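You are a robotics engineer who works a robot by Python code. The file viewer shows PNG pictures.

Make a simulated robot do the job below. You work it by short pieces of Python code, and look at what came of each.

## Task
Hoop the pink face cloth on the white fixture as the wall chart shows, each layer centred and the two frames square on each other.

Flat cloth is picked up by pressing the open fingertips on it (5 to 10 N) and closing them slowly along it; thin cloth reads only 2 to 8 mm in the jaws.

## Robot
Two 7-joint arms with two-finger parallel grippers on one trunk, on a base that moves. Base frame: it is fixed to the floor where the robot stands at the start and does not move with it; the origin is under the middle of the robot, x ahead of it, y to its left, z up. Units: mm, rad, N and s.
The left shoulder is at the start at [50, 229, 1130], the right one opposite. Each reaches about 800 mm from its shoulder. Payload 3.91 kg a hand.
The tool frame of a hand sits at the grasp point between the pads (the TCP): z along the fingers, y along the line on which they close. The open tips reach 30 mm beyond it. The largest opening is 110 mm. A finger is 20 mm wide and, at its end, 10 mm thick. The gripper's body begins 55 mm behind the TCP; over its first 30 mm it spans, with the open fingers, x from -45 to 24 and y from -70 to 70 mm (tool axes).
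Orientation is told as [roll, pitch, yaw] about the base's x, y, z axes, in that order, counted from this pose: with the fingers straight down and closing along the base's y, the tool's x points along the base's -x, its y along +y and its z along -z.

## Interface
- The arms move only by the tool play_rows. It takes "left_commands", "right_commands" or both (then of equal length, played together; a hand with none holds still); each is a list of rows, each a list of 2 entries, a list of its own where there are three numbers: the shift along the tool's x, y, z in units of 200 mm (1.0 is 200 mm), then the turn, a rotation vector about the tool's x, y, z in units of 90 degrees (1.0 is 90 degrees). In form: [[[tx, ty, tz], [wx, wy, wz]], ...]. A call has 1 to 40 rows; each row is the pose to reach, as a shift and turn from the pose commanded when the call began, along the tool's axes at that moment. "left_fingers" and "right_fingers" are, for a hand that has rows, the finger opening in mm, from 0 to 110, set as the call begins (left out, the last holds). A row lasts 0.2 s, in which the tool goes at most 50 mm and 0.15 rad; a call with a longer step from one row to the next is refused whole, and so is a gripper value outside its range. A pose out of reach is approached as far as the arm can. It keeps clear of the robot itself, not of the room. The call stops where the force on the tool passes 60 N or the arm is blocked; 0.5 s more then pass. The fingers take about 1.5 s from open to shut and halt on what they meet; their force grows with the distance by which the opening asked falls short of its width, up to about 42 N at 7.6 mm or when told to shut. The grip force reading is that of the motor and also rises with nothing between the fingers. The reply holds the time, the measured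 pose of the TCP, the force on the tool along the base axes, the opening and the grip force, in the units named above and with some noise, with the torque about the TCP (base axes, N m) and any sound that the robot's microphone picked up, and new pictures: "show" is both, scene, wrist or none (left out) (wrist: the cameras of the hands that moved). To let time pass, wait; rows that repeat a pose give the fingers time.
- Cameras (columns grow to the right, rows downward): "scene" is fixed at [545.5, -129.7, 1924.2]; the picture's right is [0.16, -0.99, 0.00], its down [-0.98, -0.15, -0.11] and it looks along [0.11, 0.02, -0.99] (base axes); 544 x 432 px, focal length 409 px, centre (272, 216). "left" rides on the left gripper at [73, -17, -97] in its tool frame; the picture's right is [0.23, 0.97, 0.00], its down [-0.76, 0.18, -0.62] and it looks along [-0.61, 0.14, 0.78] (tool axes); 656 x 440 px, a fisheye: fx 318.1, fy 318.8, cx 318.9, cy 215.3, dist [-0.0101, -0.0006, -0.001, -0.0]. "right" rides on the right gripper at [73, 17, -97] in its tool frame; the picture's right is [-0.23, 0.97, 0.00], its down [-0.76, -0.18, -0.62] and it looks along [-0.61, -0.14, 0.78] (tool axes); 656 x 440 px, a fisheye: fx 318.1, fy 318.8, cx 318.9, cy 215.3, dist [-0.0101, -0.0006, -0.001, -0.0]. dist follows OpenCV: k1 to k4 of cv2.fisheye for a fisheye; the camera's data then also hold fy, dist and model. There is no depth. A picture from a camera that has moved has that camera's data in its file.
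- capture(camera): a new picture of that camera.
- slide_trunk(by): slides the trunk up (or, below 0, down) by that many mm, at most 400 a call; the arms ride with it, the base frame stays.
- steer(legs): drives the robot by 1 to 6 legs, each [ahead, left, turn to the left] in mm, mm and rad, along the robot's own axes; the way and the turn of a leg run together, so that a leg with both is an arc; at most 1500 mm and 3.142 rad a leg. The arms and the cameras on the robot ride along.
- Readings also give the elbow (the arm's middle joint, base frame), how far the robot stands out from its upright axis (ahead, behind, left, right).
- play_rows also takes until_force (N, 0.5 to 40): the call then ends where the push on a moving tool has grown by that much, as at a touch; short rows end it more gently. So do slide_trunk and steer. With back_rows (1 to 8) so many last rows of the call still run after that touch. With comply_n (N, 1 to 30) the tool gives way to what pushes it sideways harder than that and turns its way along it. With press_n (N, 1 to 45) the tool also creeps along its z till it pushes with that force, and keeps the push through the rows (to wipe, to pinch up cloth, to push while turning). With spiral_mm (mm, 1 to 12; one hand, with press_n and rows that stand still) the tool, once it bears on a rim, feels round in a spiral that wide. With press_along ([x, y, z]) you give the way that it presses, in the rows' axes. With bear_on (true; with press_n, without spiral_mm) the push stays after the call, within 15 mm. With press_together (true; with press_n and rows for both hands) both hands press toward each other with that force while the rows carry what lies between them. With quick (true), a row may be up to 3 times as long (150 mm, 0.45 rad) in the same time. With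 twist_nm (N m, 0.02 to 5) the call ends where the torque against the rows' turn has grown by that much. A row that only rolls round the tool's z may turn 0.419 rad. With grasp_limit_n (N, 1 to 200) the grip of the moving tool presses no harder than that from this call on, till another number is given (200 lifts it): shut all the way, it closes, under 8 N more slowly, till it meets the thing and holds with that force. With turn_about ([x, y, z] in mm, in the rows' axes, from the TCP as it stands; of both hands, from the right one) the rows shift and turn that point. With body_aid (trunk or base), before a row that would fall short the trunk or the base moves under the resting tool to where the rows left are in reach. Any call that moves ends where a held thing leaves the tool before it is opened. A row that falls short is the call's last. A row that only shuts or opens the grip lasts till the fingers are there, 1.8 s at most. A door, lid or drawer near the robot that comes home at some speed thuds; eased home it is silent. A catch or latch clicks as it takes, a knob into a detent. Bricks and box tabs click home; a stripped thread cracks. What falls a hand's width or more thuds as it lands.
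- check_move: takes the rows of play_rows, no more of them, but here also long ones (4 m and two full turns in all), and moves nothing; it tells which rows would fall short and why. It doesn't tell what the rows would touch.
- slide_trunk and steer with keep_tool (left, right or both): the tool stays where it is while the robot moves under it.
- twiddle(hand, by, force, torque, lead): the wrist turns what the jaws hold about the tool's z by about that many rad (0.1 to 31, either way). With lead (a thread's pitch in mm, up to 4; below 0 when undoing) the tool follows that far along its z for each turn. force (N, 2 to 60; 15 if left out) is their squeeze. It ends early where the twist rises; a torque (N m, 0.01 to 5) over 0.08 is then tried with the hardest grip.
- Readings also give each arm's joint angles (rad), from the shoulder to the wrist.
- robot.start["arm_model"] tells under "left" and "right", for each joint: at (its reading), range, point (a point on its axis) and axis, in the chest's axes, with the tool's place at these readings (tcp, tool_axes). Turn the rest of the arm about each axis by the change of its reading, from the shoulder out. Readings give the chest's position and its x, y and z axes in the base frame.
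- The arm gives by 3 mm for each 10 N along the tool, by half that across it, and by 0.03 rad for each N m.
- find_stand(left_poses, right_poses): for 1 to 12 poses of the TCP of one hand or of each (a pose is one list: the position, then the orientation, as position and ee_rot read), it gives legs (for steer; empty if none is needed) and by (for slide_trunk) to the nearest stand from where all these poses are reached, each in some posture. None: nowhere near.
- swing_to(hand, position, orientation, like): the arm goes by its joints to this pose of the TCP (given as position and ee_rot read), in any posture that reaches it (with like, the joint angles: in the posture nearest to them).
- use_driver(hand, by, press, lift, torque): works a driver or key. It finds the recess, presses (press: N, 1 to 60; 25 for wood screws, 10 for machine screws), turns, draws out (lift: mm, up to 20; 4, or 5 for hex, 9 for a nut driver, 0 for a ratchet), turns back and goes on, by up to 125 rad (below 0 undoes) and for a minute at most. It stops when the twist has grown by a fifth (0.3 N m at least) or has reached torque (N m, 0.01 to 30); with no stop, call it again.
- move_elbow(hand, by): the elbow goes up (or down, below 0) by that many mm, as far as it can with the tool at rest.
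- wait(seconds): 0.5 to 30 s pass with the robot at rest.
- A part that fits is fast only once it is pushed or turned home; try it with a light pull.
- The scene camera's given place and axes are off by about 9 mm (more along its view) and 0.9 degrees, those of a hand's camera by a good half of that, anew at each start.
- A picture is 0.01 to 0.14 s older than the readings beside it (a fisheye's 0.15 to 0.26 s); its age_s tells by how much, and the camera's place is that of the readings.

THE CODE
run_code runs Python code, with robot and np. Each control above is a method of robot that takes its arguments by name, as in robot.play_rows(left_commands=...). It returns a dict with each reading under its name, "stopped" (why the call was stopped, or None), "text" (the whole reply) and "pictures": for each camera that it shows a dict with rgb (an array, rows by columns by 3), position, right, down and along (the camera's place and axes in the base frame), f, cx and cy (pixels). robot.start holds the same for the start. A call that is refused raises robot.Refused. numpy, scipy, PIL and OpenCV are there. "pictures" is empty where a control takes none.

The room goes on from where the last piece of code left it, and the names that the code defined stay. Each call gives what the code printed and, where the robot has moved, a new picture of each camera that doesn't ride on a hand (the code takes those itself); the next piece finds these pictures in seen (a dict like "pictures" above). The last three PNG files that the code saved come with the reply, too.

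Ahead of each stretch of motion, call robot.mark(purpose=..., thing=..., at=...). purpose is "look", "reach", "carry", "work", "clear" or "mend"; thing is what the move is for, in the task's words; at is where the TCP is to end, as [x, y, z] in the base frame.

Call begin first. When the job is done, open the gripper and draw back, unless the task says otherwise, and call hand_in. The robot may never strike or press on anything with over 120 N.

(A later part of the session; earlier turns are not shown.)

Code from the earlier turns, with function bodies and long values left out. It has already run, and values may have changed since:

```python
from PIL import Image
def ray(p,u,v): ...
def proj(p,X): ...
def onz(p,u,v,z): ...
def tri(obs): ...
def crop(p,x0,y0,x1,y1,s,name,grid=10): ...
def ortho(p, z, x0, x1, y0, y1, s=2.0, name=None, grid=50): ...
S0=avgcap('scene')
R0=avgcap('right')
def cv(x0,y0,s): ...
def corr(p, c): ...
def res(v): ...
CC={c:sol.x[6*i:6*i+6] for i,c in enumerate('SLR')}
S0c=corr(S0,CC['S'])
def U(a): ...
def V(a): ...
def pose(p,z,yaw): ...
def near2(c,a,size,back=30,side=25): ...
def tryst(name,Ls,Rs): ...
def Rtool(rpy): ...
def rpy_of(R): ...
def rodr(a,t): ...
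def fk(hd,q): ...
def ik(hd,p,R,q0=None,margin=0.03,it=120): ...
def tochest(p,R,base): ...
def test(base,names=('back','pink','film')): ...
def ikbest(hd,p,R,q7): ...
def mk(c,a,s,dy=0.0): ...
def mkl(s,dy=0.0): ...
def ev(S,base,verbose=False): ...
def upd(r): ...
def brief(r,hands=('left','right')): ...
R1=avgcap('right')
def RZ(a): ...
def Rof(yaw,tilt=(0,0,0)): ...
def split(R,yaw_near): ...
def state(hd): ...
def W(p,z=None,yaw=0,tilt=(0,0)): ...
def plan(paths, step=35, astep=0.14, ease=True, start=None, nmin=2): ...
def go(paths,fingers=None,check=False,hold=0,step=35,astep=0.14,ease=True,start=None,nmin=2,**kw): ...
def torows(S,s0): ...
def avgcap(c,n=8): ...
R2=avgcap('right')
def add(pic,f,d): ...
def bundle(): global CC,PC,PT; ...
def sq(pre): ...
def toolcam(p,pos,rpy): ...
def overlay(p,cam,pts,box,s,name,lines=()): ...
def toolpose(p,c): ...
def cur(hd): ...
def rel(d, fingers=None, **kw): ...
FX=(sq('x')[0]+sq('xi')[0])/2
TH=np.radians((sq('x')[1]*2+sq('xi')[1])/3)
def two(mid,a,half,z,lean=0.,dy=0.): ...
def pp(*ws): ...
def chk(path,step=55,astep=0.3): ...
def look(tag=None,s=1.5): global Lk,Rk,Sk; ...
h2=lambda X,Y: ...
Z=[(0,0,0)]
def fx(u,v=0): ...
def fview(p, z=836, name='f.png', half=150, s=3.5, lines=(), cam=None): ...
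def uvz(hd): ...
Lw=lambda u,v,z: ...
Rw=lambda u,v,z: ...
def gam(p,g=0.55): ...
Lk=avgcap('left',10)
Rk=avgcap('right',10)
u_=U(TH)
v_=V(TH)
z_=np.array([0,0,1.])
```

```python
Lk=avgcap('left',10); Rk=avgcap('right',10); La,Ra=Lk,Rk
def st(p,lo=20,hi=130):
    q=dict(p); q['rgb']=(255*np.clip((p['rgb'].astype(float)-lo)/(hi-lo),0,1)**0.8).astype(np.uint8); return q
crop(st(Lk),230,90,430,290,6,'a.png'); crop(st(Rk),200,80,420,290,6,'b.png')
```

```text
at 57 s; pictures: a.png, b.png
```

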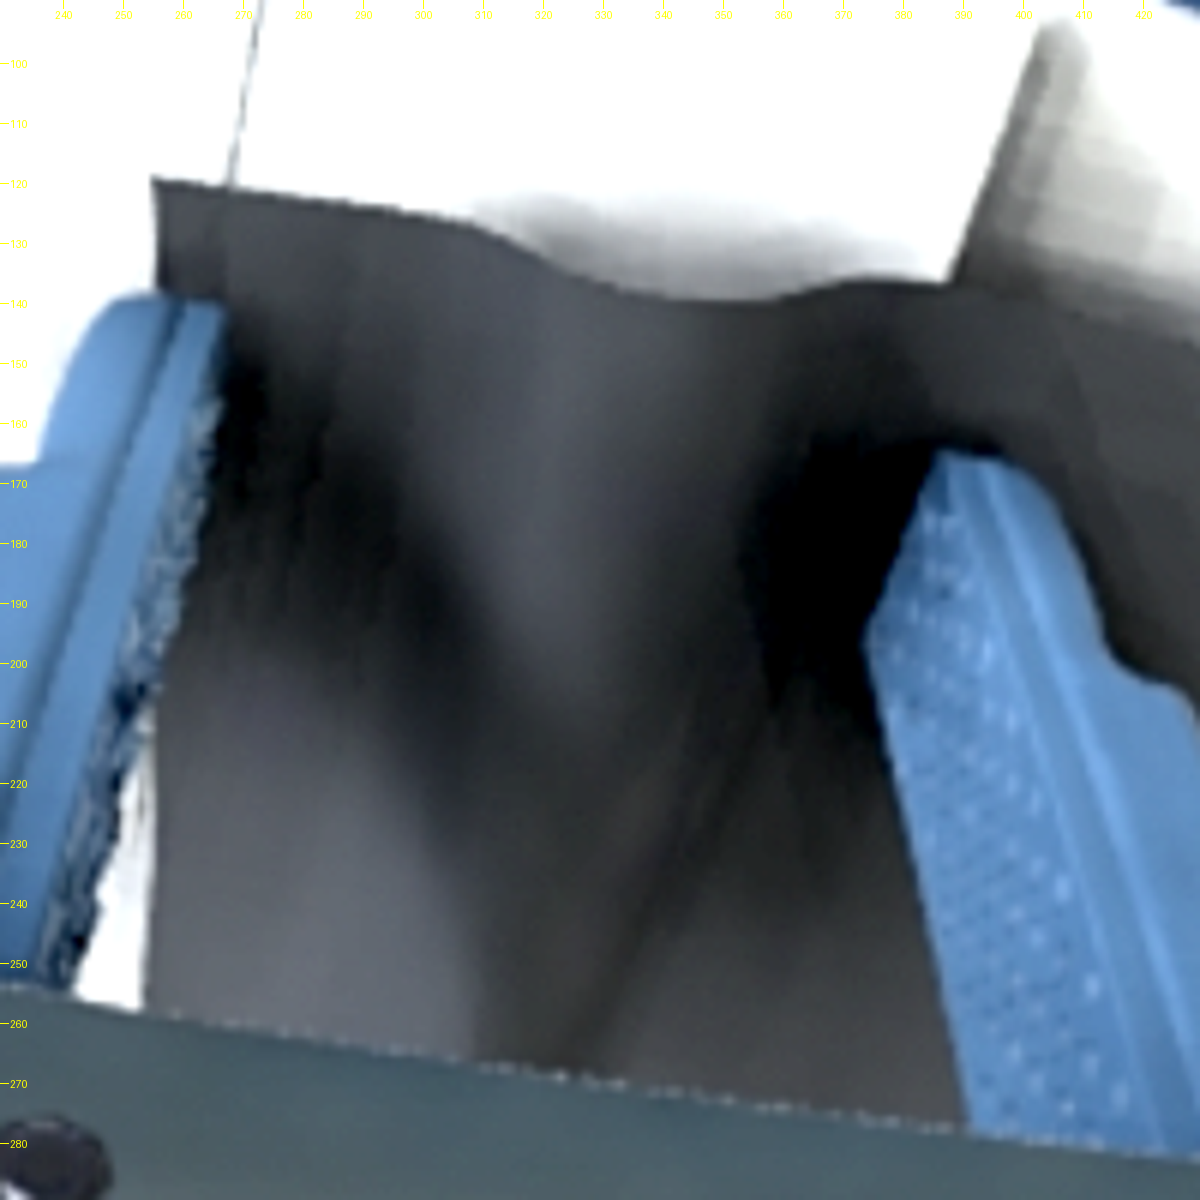

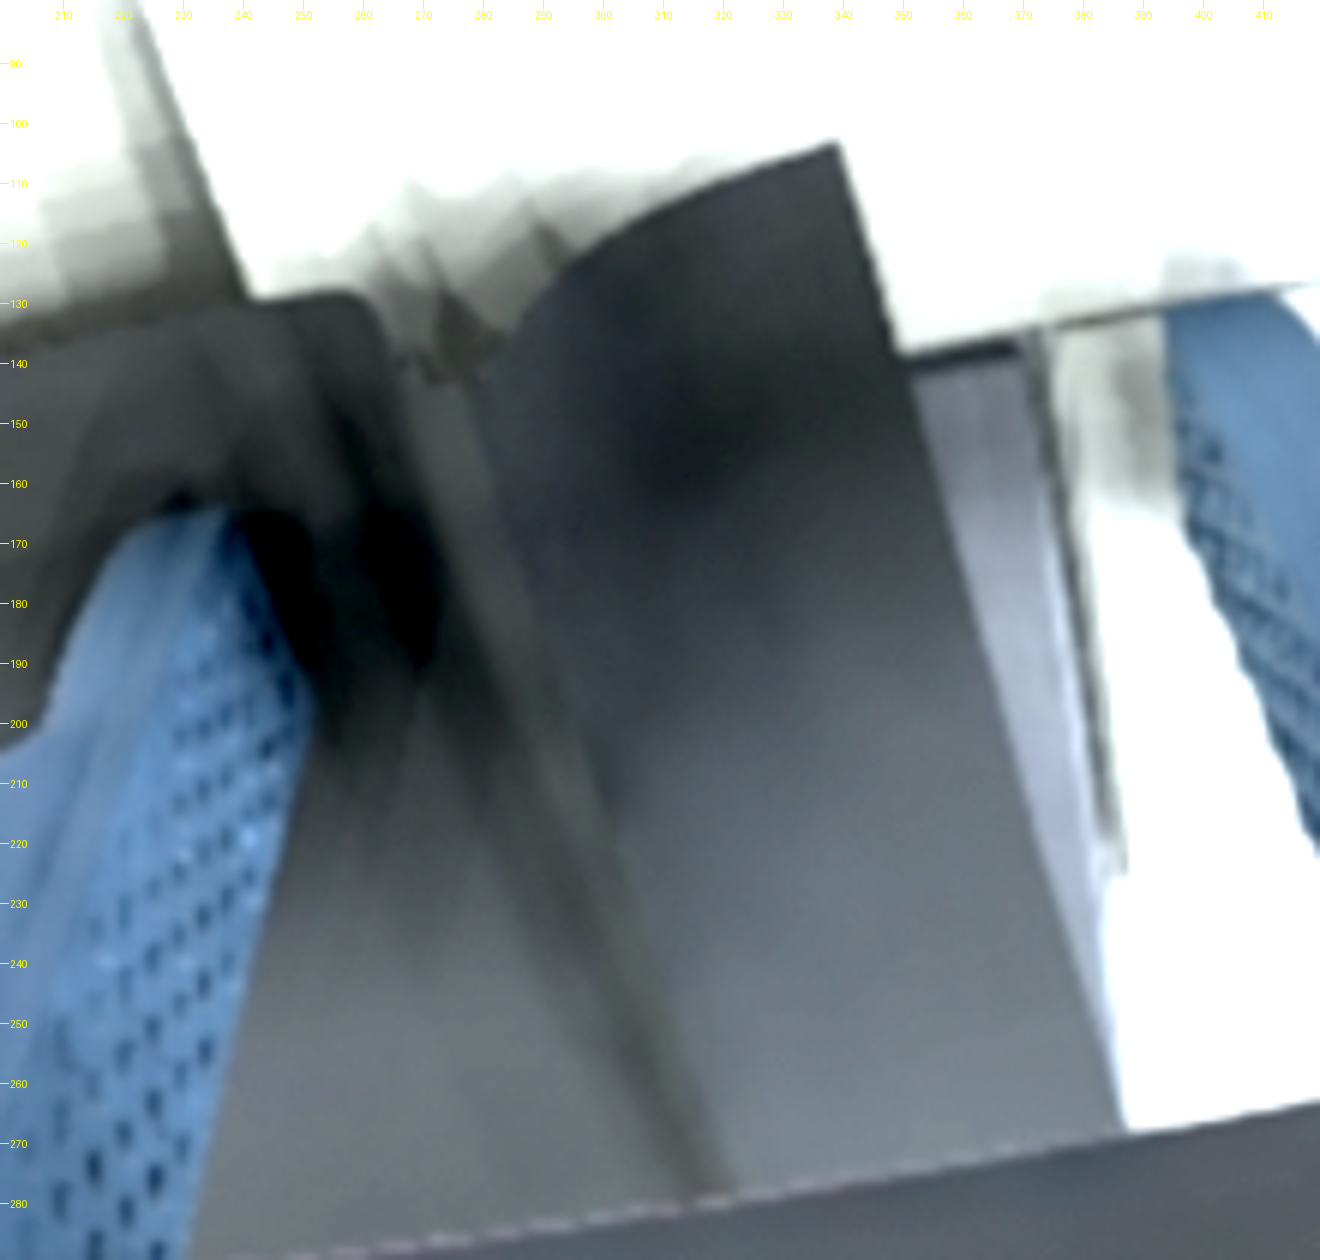

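```python
robot.mark(purpose='mend',thing='black backing',at=[500,-55,866])
dl=u_*3.5; dr=u_*12.5
rel({'left':[np.r_[z_*5,-v_*0.004],np.r_[z_*11,-v_*0.008]],'right':[np.r_[z_*5,-v_*0.005],np.r_[z_*11,-v_*0.010]]})
rel({'left':[dl*0.6,dl,dl-z_*4,dl-z_*8],'right':[dr*0.6,dr,dr-z_*4,dr-z_*8]},fingers={'left':50,'right':45})
r=rel({'left':Z*3,'right':Z*3},press_n=9)
print(uvz('left'),uvz('right')); look(s=2); fview(Sk,lines=(104,))
```

```text
t 57.6 stopped None
  left [500.3, -56.7, 878.1] [-0.004, 0.0, -1.499] F [0.5, -0.1, 0.0] T [-0.01, 0.03, -0.02] open 57.1 gf 0.0 q [ 0.75 -0.05 -1.24  1.67 -2.4   1.91  3.  ] el [426.9, 223.3, 982.3]
  right [506.0, -214.5, 876.6] [0.011, -0.001, 1.632] F [-0.2, -1.1, 0.2] T [0.01, 0.01, -0.02] open 69.6 gf 0.0 q [ 0.92  1.15 -1.38  2.25 -2.02  1.43  2.69] el [378.4, -477.7, 1119.7]
t 58.9 stopped None
  left [503.6, -56.1, 869.8] [-0.004, 0.0, -1.499] F [0.2, -1.1, -0.2] T [0.01, 0.01, 0.01] open 50.3 gf 0.1 q [ 0.75 -0.05 -1.25  1.65 -2.41  1.89  2.99] el [429.3, 223.7, 981.2]
  right [518.4, -213.5, 870.0] [0.011, -0.001, 1.634] F [0.1, -0.4, 0.4] T [-0.03, 0.01, -0.02] open 45.1 gf 0.1 q [ 0.92  1.12 -1.37  2.19 -2.01  1.42  2.66] el [385.9, -472.0, 1112.1]
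t 59.7 stopped None
  left [502.7, -56.9, 866.2] [0.0, -0.004, -1.499] F [1.1, 0.1, 11.5] T [0.03, 0.0, 0.01] open 50.3 gf 0.1 q [ 0.74 -0.05 -1.25  1.65 -2.41  1.87  2.99] el [425.6, 225.3, 983.9]
  right [519.5, -213.1, 867.6] [0.0, 0.0, 1.634] F [-0.3, -1.5, 12.0] T [-0.05, 0.05, 0.03] open 44.7 gf 0.0 q [ 0.91  1.12 -1.38  2.19 -2.03  1.41  2.66] el [385.6, -473.4, 1112.9]
  left_mean force [0.37, 0.1, 5.47]
  right_mean force [-0.53, -0.6, 4.61]
[-50.159  79.234 866.772] [-43.234 -76.741 867.33 ]
at 60 s; pictures: scene, h.png, o.png, f.png
```

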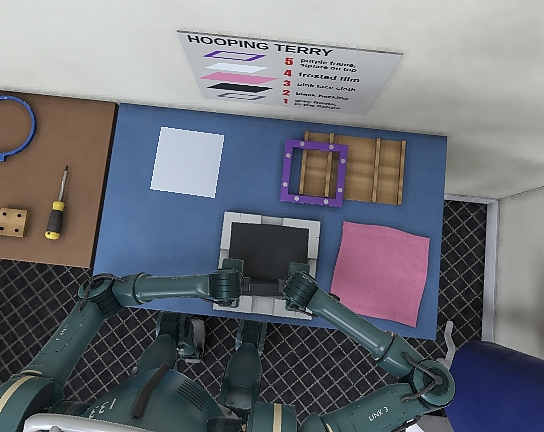

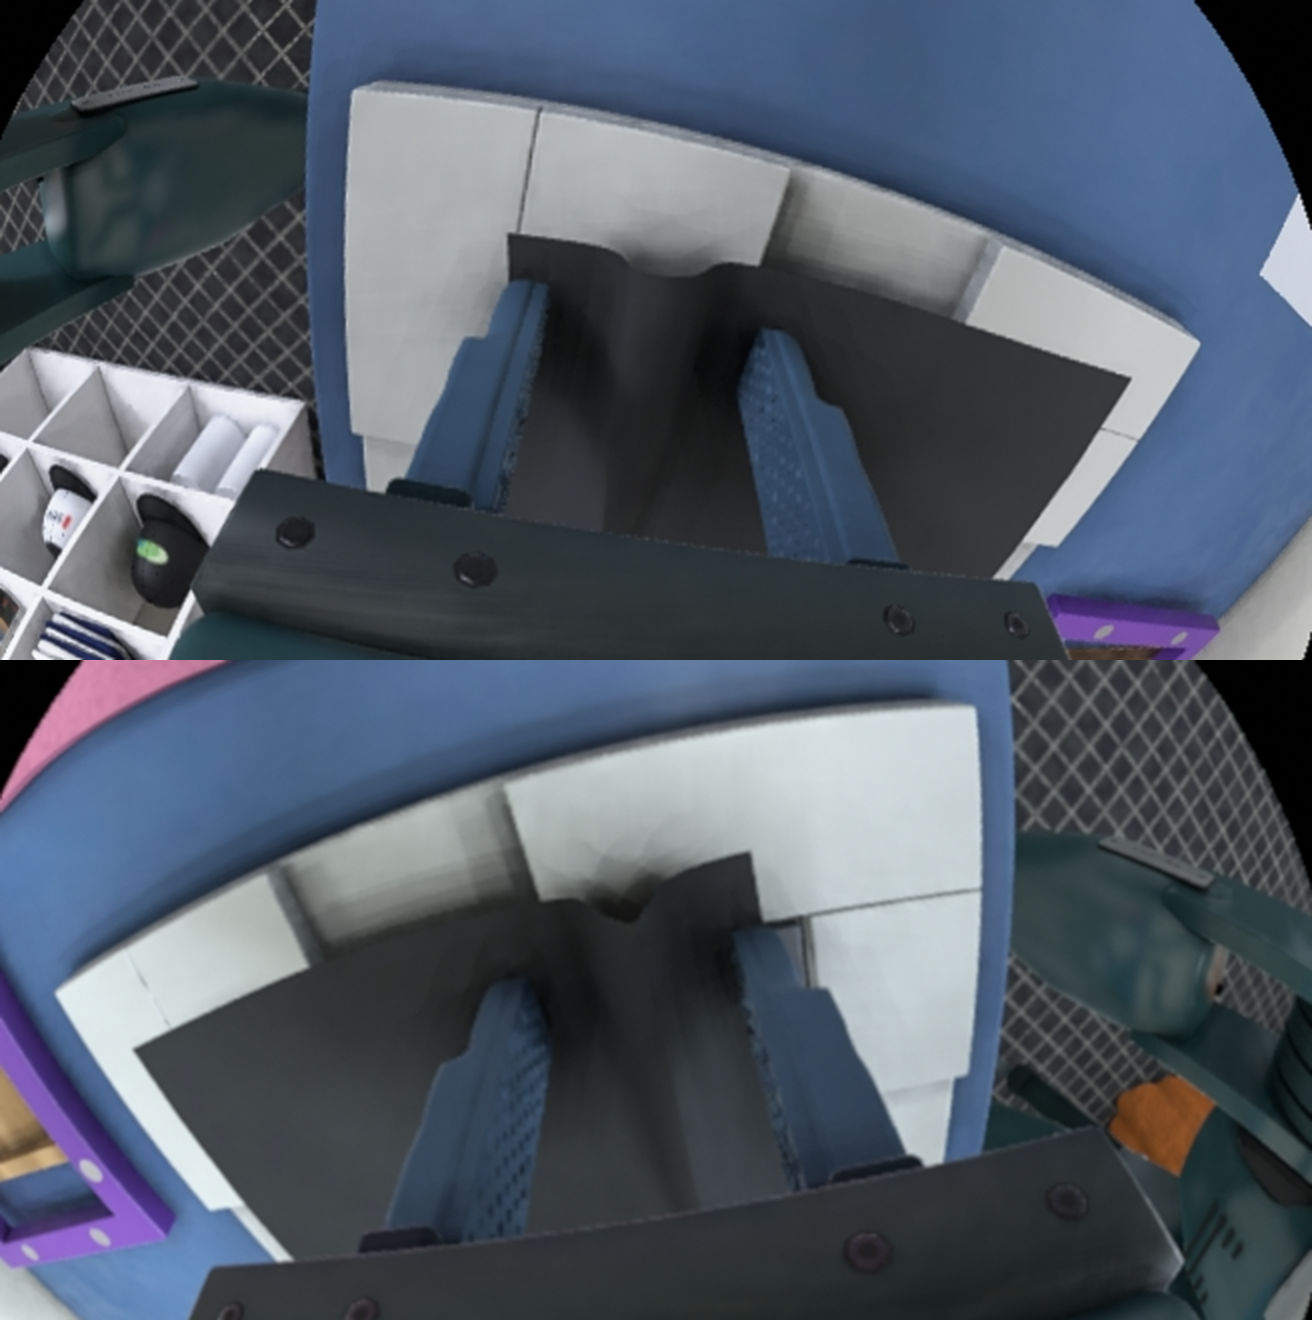

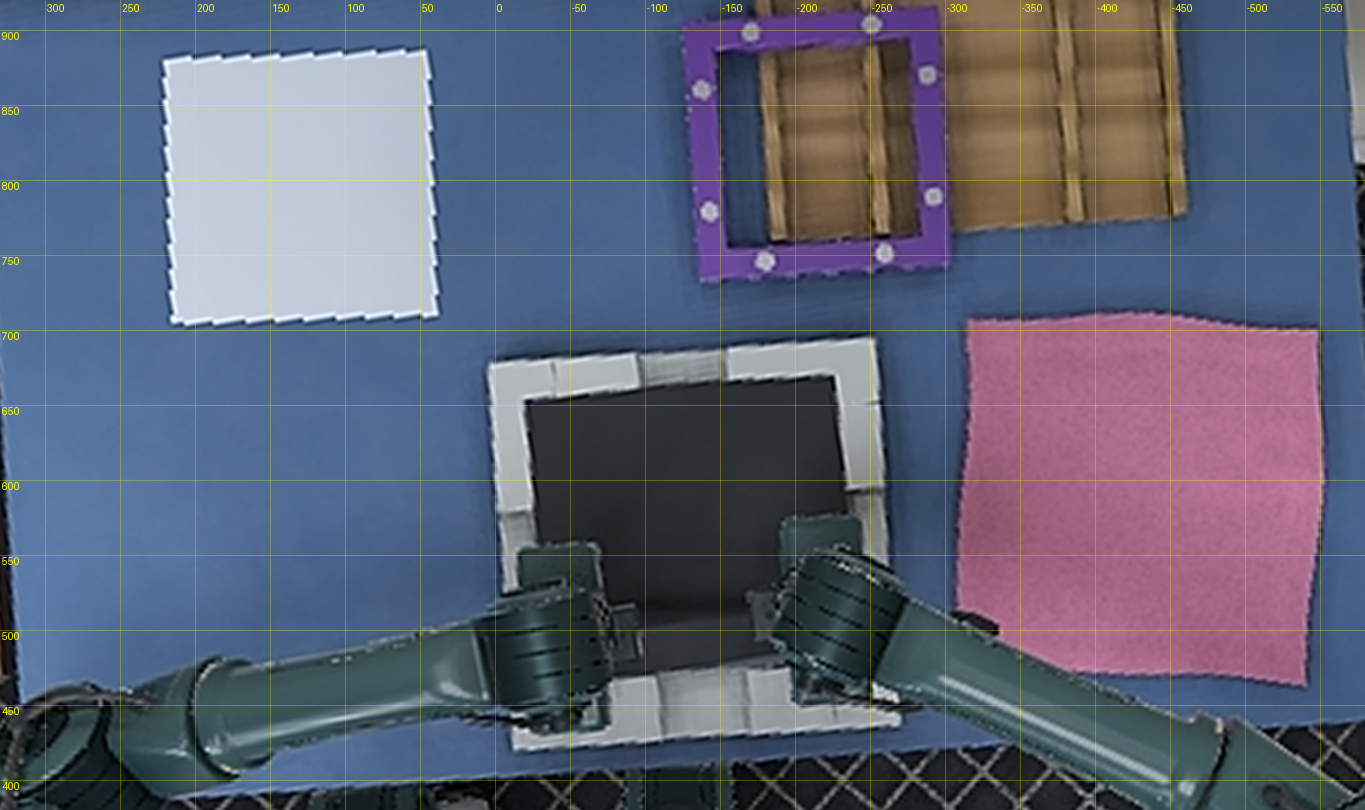

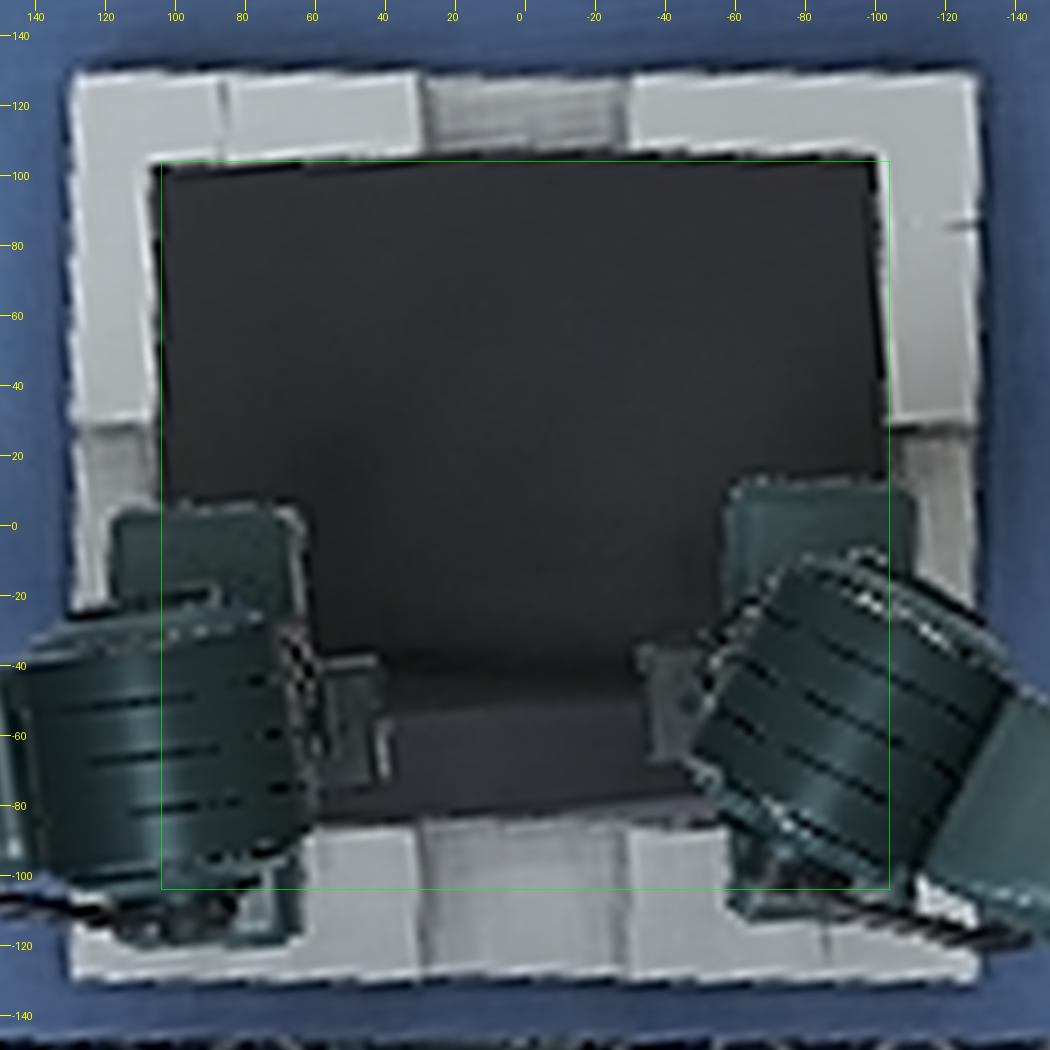

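```python
robot.mark(purpose='mend',thing='black backing',at=[494,-57,866])
r=rel({'left':[-u_*k for k in (6,9,9,9,9,9)],'right':[-u_*k for k in (11,17,17,17,17,17)]},fingers={'left':71,'right':76})
print(uvz('left'),uvz('right')); look(s=2); fview(Sk,lines=(104,))
```

```text
t 60.9 stopped None
  left [495.1, -58.0, 867.0] [0.001, -0.002, -1.502] F [2.4, 0.7, 10.1] T [0.02, 0.08, -0.04] open 70.2 gf 0.0 q [ 0.74 -0.05 -1.26  1.67 -2.42  1.89  3.  ] el [424.3, 223.1, 977.4]
  right [501.7, -213.7, 867.2] [0.0, 0.0, 1.634] F [2.1, -0.4, 11.3] T [0.0, -0.06, 0.0] open 75.2 gf 0.1 q [ 0.89  1.15 -1.38  2.25 -2.06  1.41  2.69] el [379.8, -479.2, 1113.2]
  left_mean force [1.53, 0.39, 10.75]
  right_mean force [1.27, -0.54, 11.54]
[-58.192  79.074 867.28 ] [-61.272 -75.881 867.111]
at 61 s; pictures: scene, h.png, o.png, f.png
```

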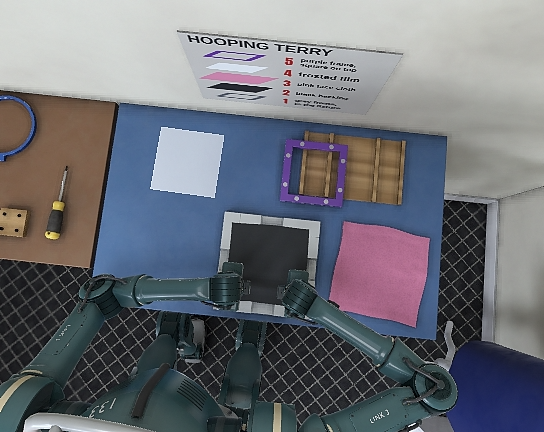

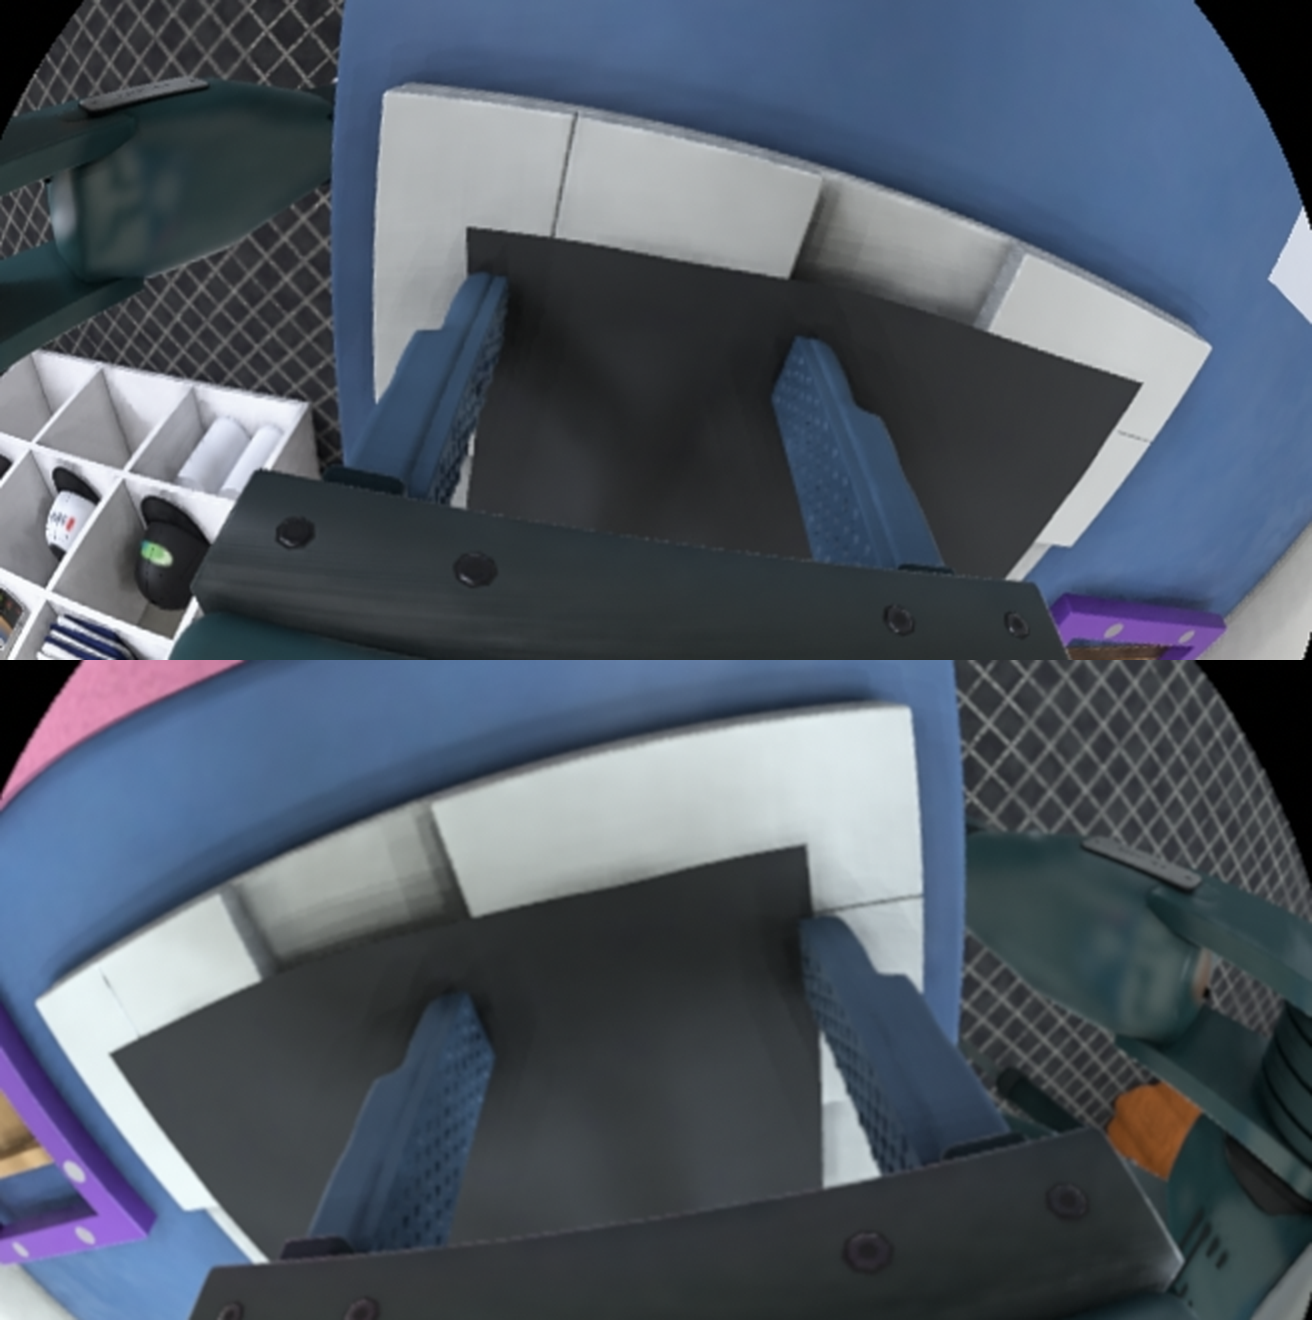

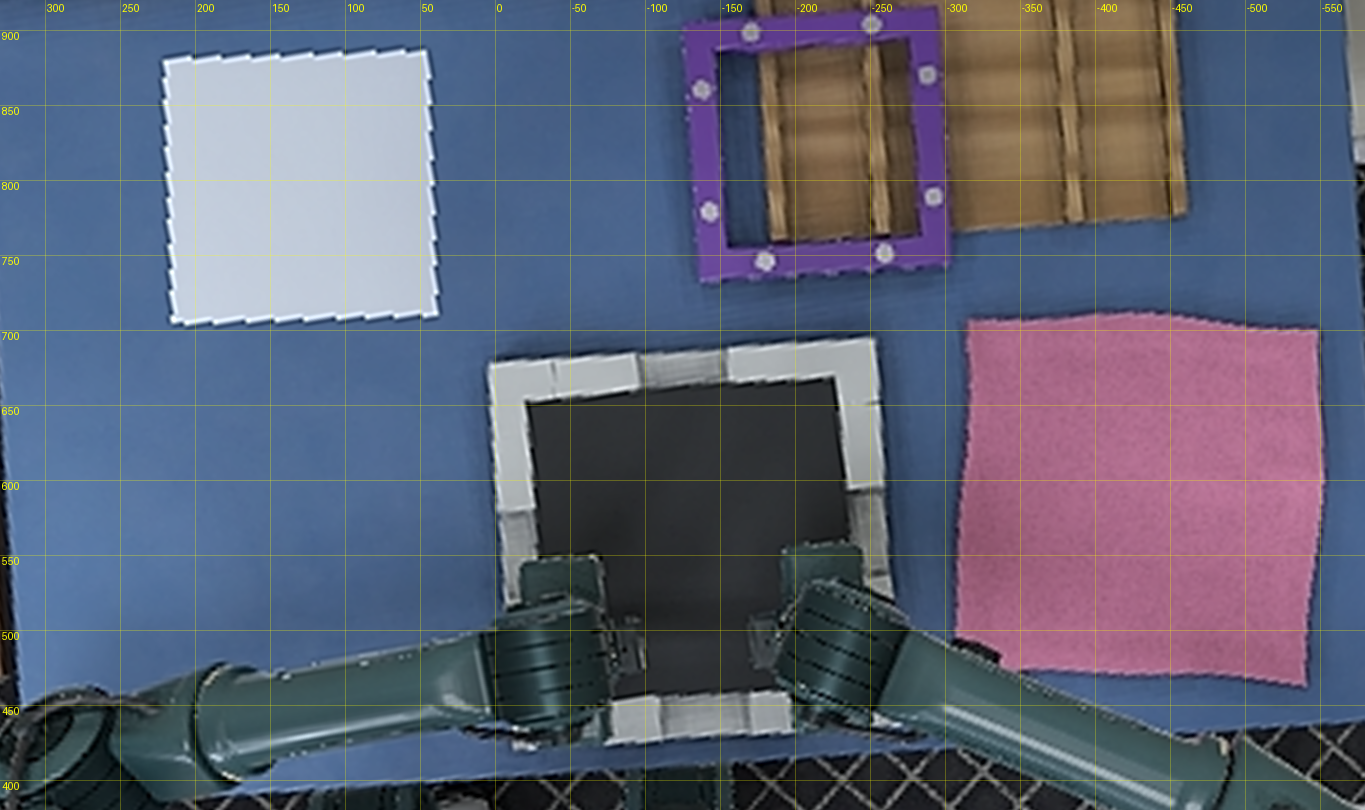

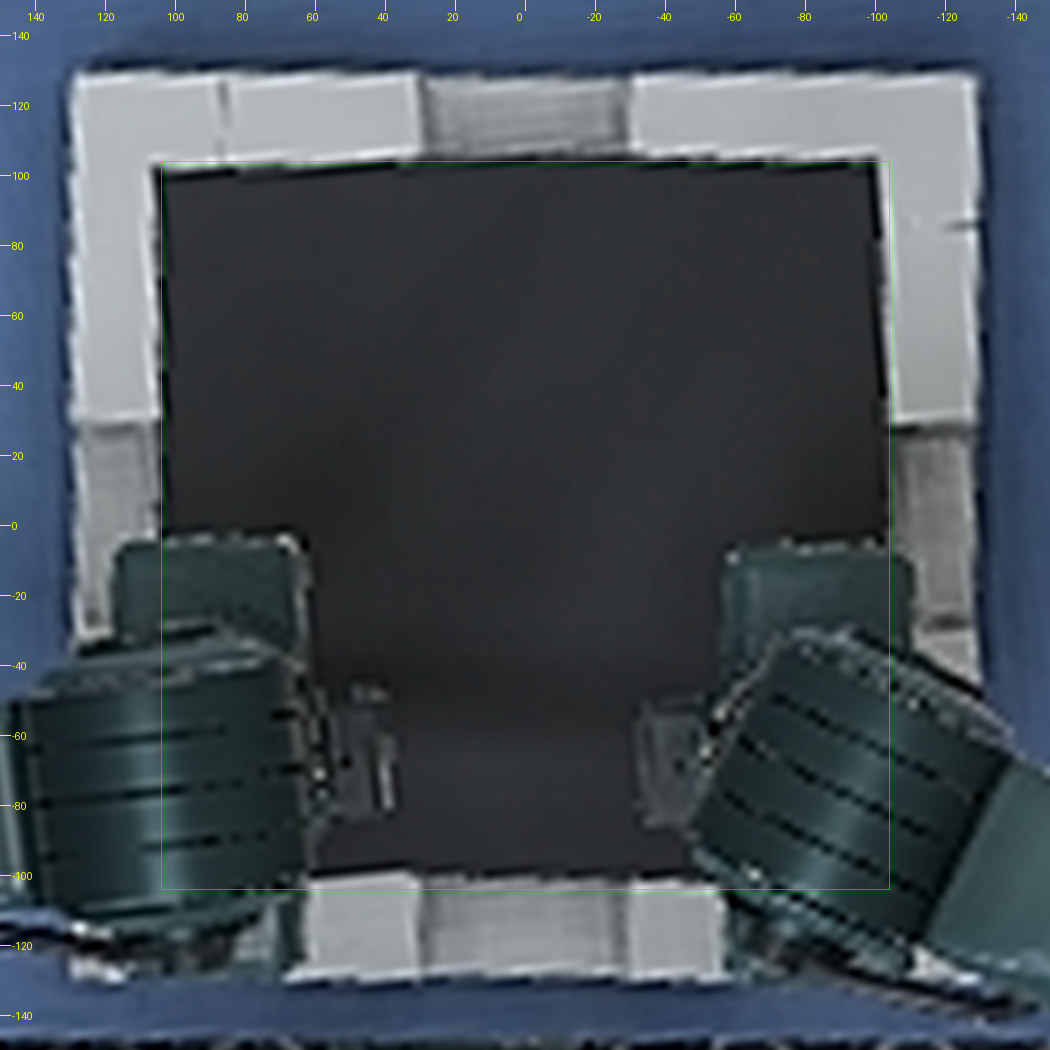

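```python
r=upd(robot.wait(seconds=4)); look(s=1.5); fview(Sk,lines=(104,),name='f0.png',s=2.5)
robot.mark(purpose='clear',thing='black backing',at=[495,-58,905])
rel({'left':[z_*k for k in (4,14,28,38)],'right':[z_*k for k in (4,14,28,38)]})
print(uvz('left'),uvz('right')); look(s=2); fview(Sk,lines=(104,))
```

```text
t 66.2 stopped None
  left [492.9, -55.8, 900.3] [0.001, 0.0, -1.501] F [0.3, 0.0, 1.1] T [0.0, -0.02, -0.05] open 70.4 gf 0.0 q [ 0.74 -0.08 -1.19  1.72 -2.41  2.    3.01] el [425.7, 211.4, 980.9]
  right [502.6, -215.9, 901.6] [0.008, 0.001, 1.631] F [0.0, -0.4, 0.5] T [-0.03, -0.02, 0.01] open 75.7 gf 0.1 q [ 0.95  1.18 -1.33  2.31 -1.96  1.48  2.7 ] el [373.3, -482.8, 1126.9]
[-60.248  81.311 900.6  ] [-60.627 -77.699 901.245]
at 66 s; pictures: scene, h.png, o.png, f.png
```

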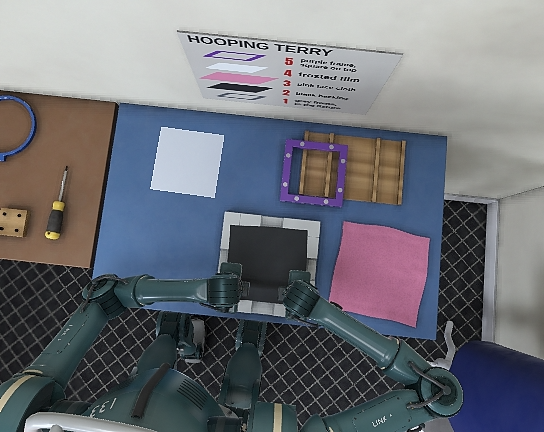

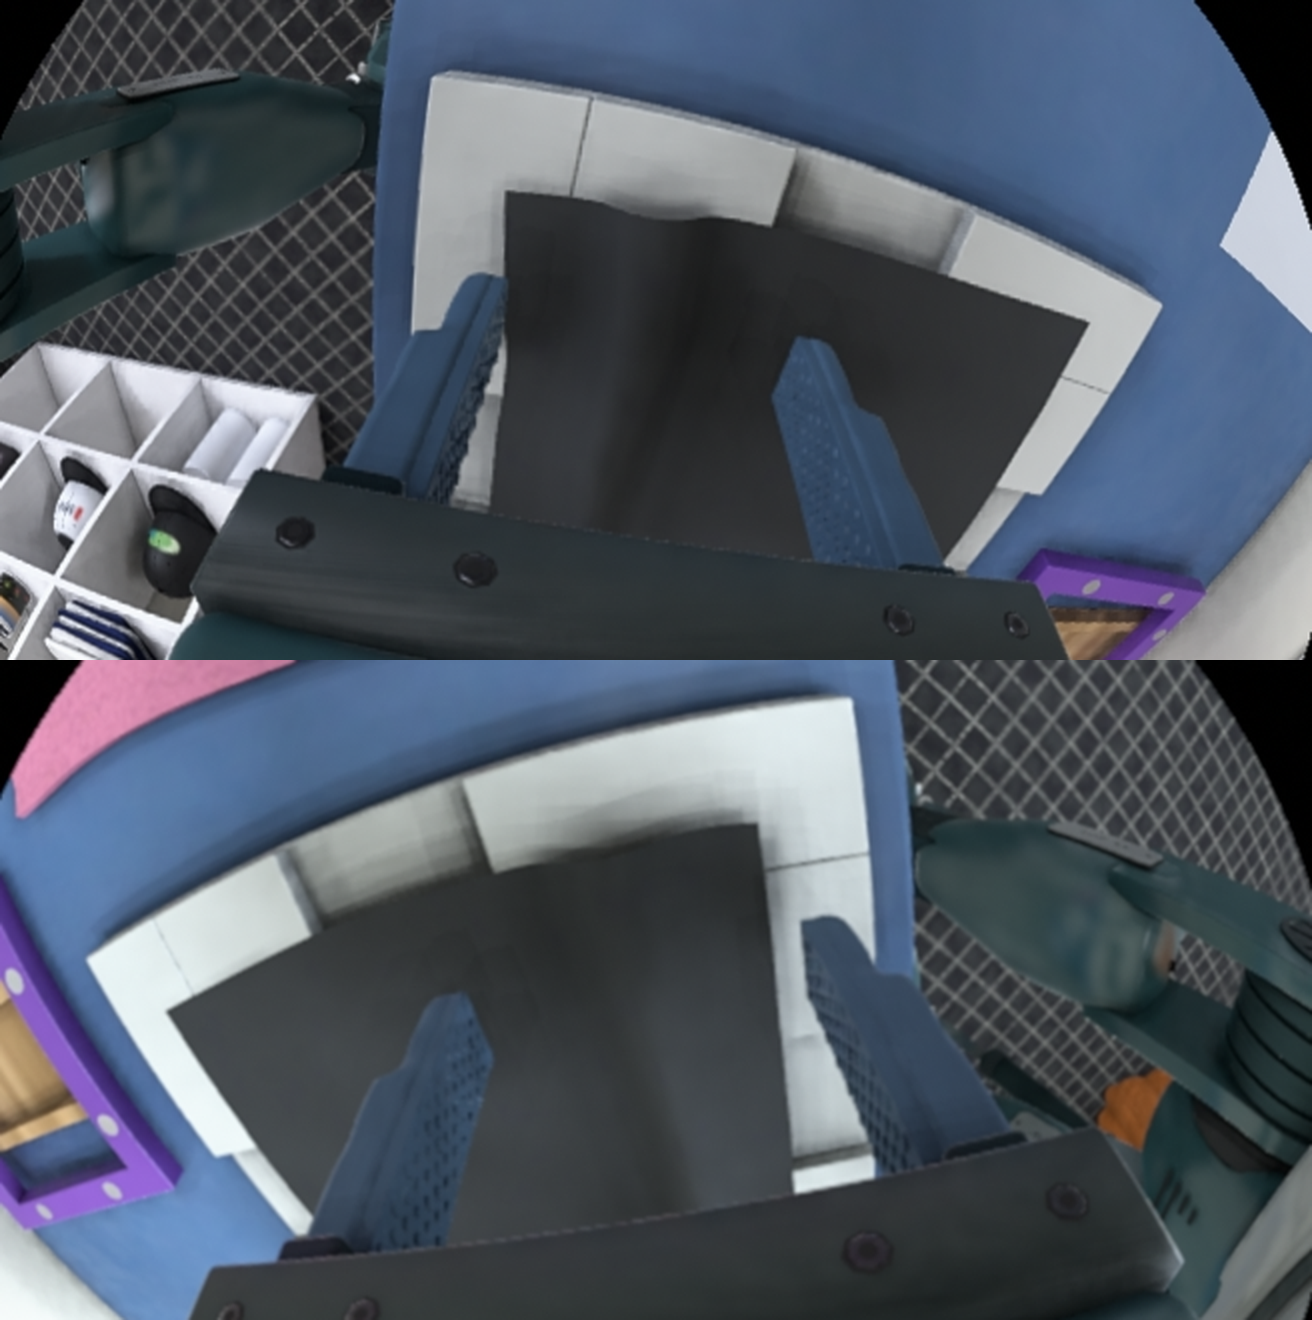

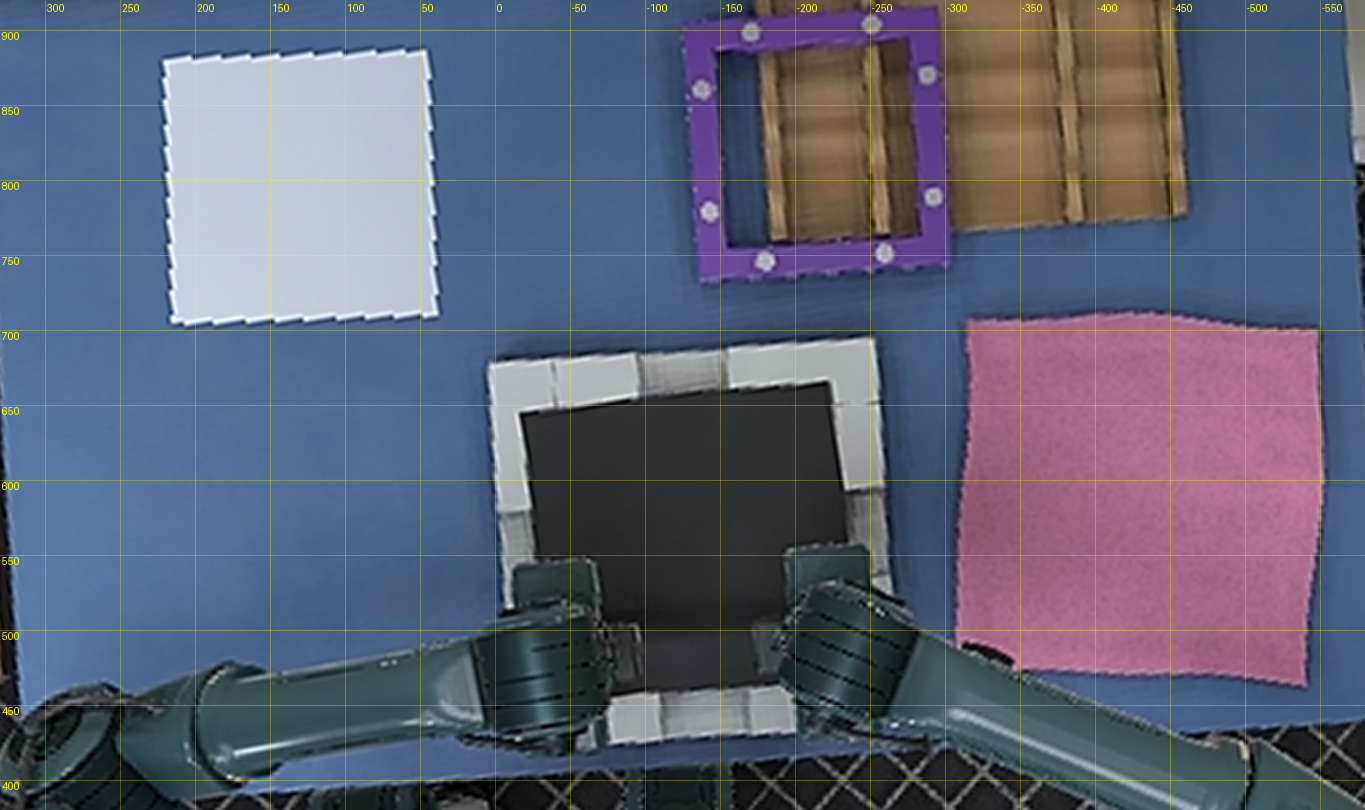

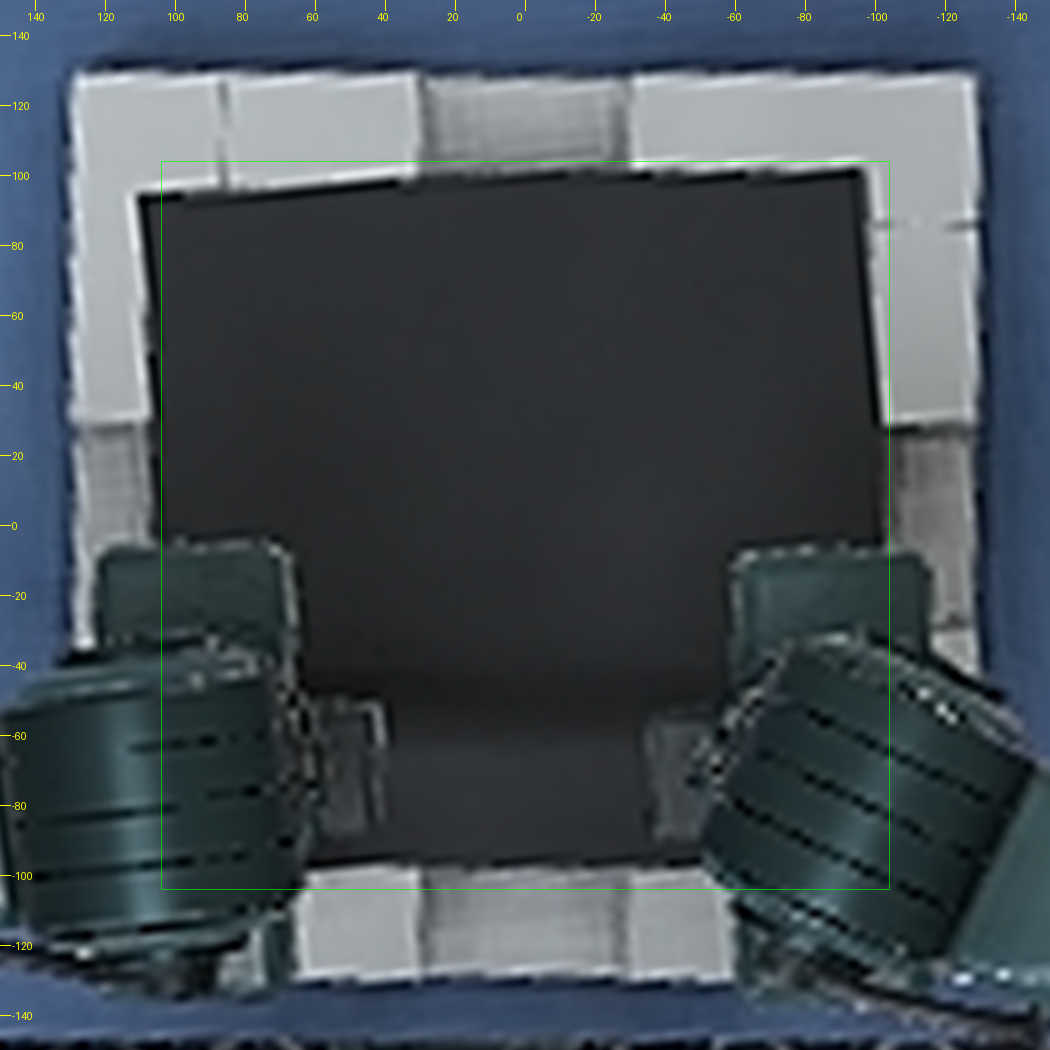

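```python
for p,c,xy,n in [(Lk,'L',(506,191),'NL'),(Lk,'L',(1089,323),'FL'),(Rk,'R',(757,164),'NR'),(Rk,'R',(167,353),'FR')]:
    print(n,(RZ(-TH)@(onz(corr(p,CC[c]),*h2(*xy),836)-FX)).round(1))
# visual hull of the dark blue form
def blue(p):
    a=p['rgb'].astype(int); return (a[...,2]>a[...,1]+25)&(a[...,1]<a[...,0]+22)&(a[...,0]<90)&(a[...,2]<170)
views=[(S0c,S0),(PC['R'],R0),(PC['R1'],R1),(PC['R2'],R2)]
Image.fromarray(np.vstack([np.hstack([p['rgb'],np.dstack([blue(p)*255]*3).astype(np.uint8)]) for _,p in views[1:]])).save('a.png')
for nm,c,uvs in [('R2',PC['R2'],[(530,80),(500,100),(482,150),(495,190),(525,235),(592,305),(610,350),(624,385)]),('R0',PC['R'],[(50,40),(85,62),(98,130),(50,180),(2,225)]),('R1',PC['R1'],[(77,5),(75,55),(2,103)])]:
    for uv in uvs:
        d=ray(c,*uv); o=c['position']; print(nm,uv,d.round(2),[(o+d*(y-o[1])/d[1]).round(0).tolist() for y in (-750,-850,-950)])
print('hub',tri([(S0c,445,367),(PC['R'],113,66)]))
```

```text
NL [-105.    99.5    1.2]
FL [ 97.1 109.7   1.2]
NR [-98.5 -97.6   1.2]
FR [105.4 -94.8   1.2]
R2 (530, 80) [-0.19 -0.59 -0.78] [[470.0, -750.0, 689.0], [437.0, -850.0, 557.0], [405.0, -950.0, 425.0]]
R2 (500, 100) [-0.27 -0.52 -0.81] [[400.0, -750.0, 600.0], [347.0, -850.0, 442.0], [295.0, -950.0, 284.0]]
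R2 (482, 150) [-0.42 -0.46 -0.78] [[266.0, -750.0, 560.0], [175.0, -850.0, 391.0], [84.0, -950.0, 222.0]]
R2 (495, 190) [-0.51 -0.49 -0.7 ] [[219.0, -750.0, 650.0], [114.0, -850.0, 507.0], [10.0, -950.0, 365.0]]
R2 (525, 235) [-0.59 -0.56 -0.58] [[218.0, -750.0, 790.0], [113.0, -850.0, 687.0], [8.0, -950.0, 585.0]]
R2 (592, 305) [-0.64 -0.7  -0.32] [[268.0, -750.0, 989.0], [177.0, -850.0, 944.0], [87.0, -950.0, 899.0]]
R2 (610, 350) [-0.67 -0.72 -0.18] [[260.0, -750.0, 1059.0], [168.0, -850.0, 1035.0], [75.0, -950.0, 1010.0]]
R2 (624, 385) [-0.68 -0.73 -0.06] [[259.0, -750.0, 1114.0], [166.0, -850.0, 1105.0], [73.0, -950.0, 1096.0]]
R0 (50, 40) [-0.19 -0.68 -0.71] [[139.0, -750.0, 647.0], [111.0, -850.0, 543.0], [83.0, -950.0, 439.0]]
R0 (85, 62) [-0.08 -0.64 -0.77] [[229.0, -750.0, 554.0], [217.0, -850.0, 434.0], [205.0, -950.0, 314.0]]
R0 (98, 130) [ 0.12 -0.67 -0.73] [[404.0, -750.0, 618.0], [422.0, -850.0, 508.0], [441.0, -950.0, 399.0]]
R0 (50, 180) [ 0.16 -0.8  -0.58] [[413.0, -750.0, 828.0], [433.0, -850.0, 755.0], [453.0, -950.0, 683.0]]
R0 (2, 225) [ 0.16 -0.9  -0.41] [[400.0, -750.0, 982.0], [418.0, -850.0, 936.0], [435.0, -950.0, 891.0]]
R1 (77, 5) [-0.21 -0.61 -0.77] [[283.0, -750.0, 551.0], [249.0, -850.0, 425.0], [215.0, -950.0, 299.0]]
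R1 (75, 55) [-0.07 -0.66 -0.75] [[423.0, -750.0, 619.0], [412.0, -850.0, 504.0], [402.0, -950.0, 389.0]]
R1 (2, 103) [-0.06 -0.82 -0.57] [[444.0, -750.0, 894.0], [437.0, -850.0, 825.0], [430.0, -950.0, 756.0]]
hub (array([ 271.33 , -905.99 ,  224.448]), [array([0.4, 0.8]), array([0.7, 0.4])])
at 66 s; pictures: a.png
```

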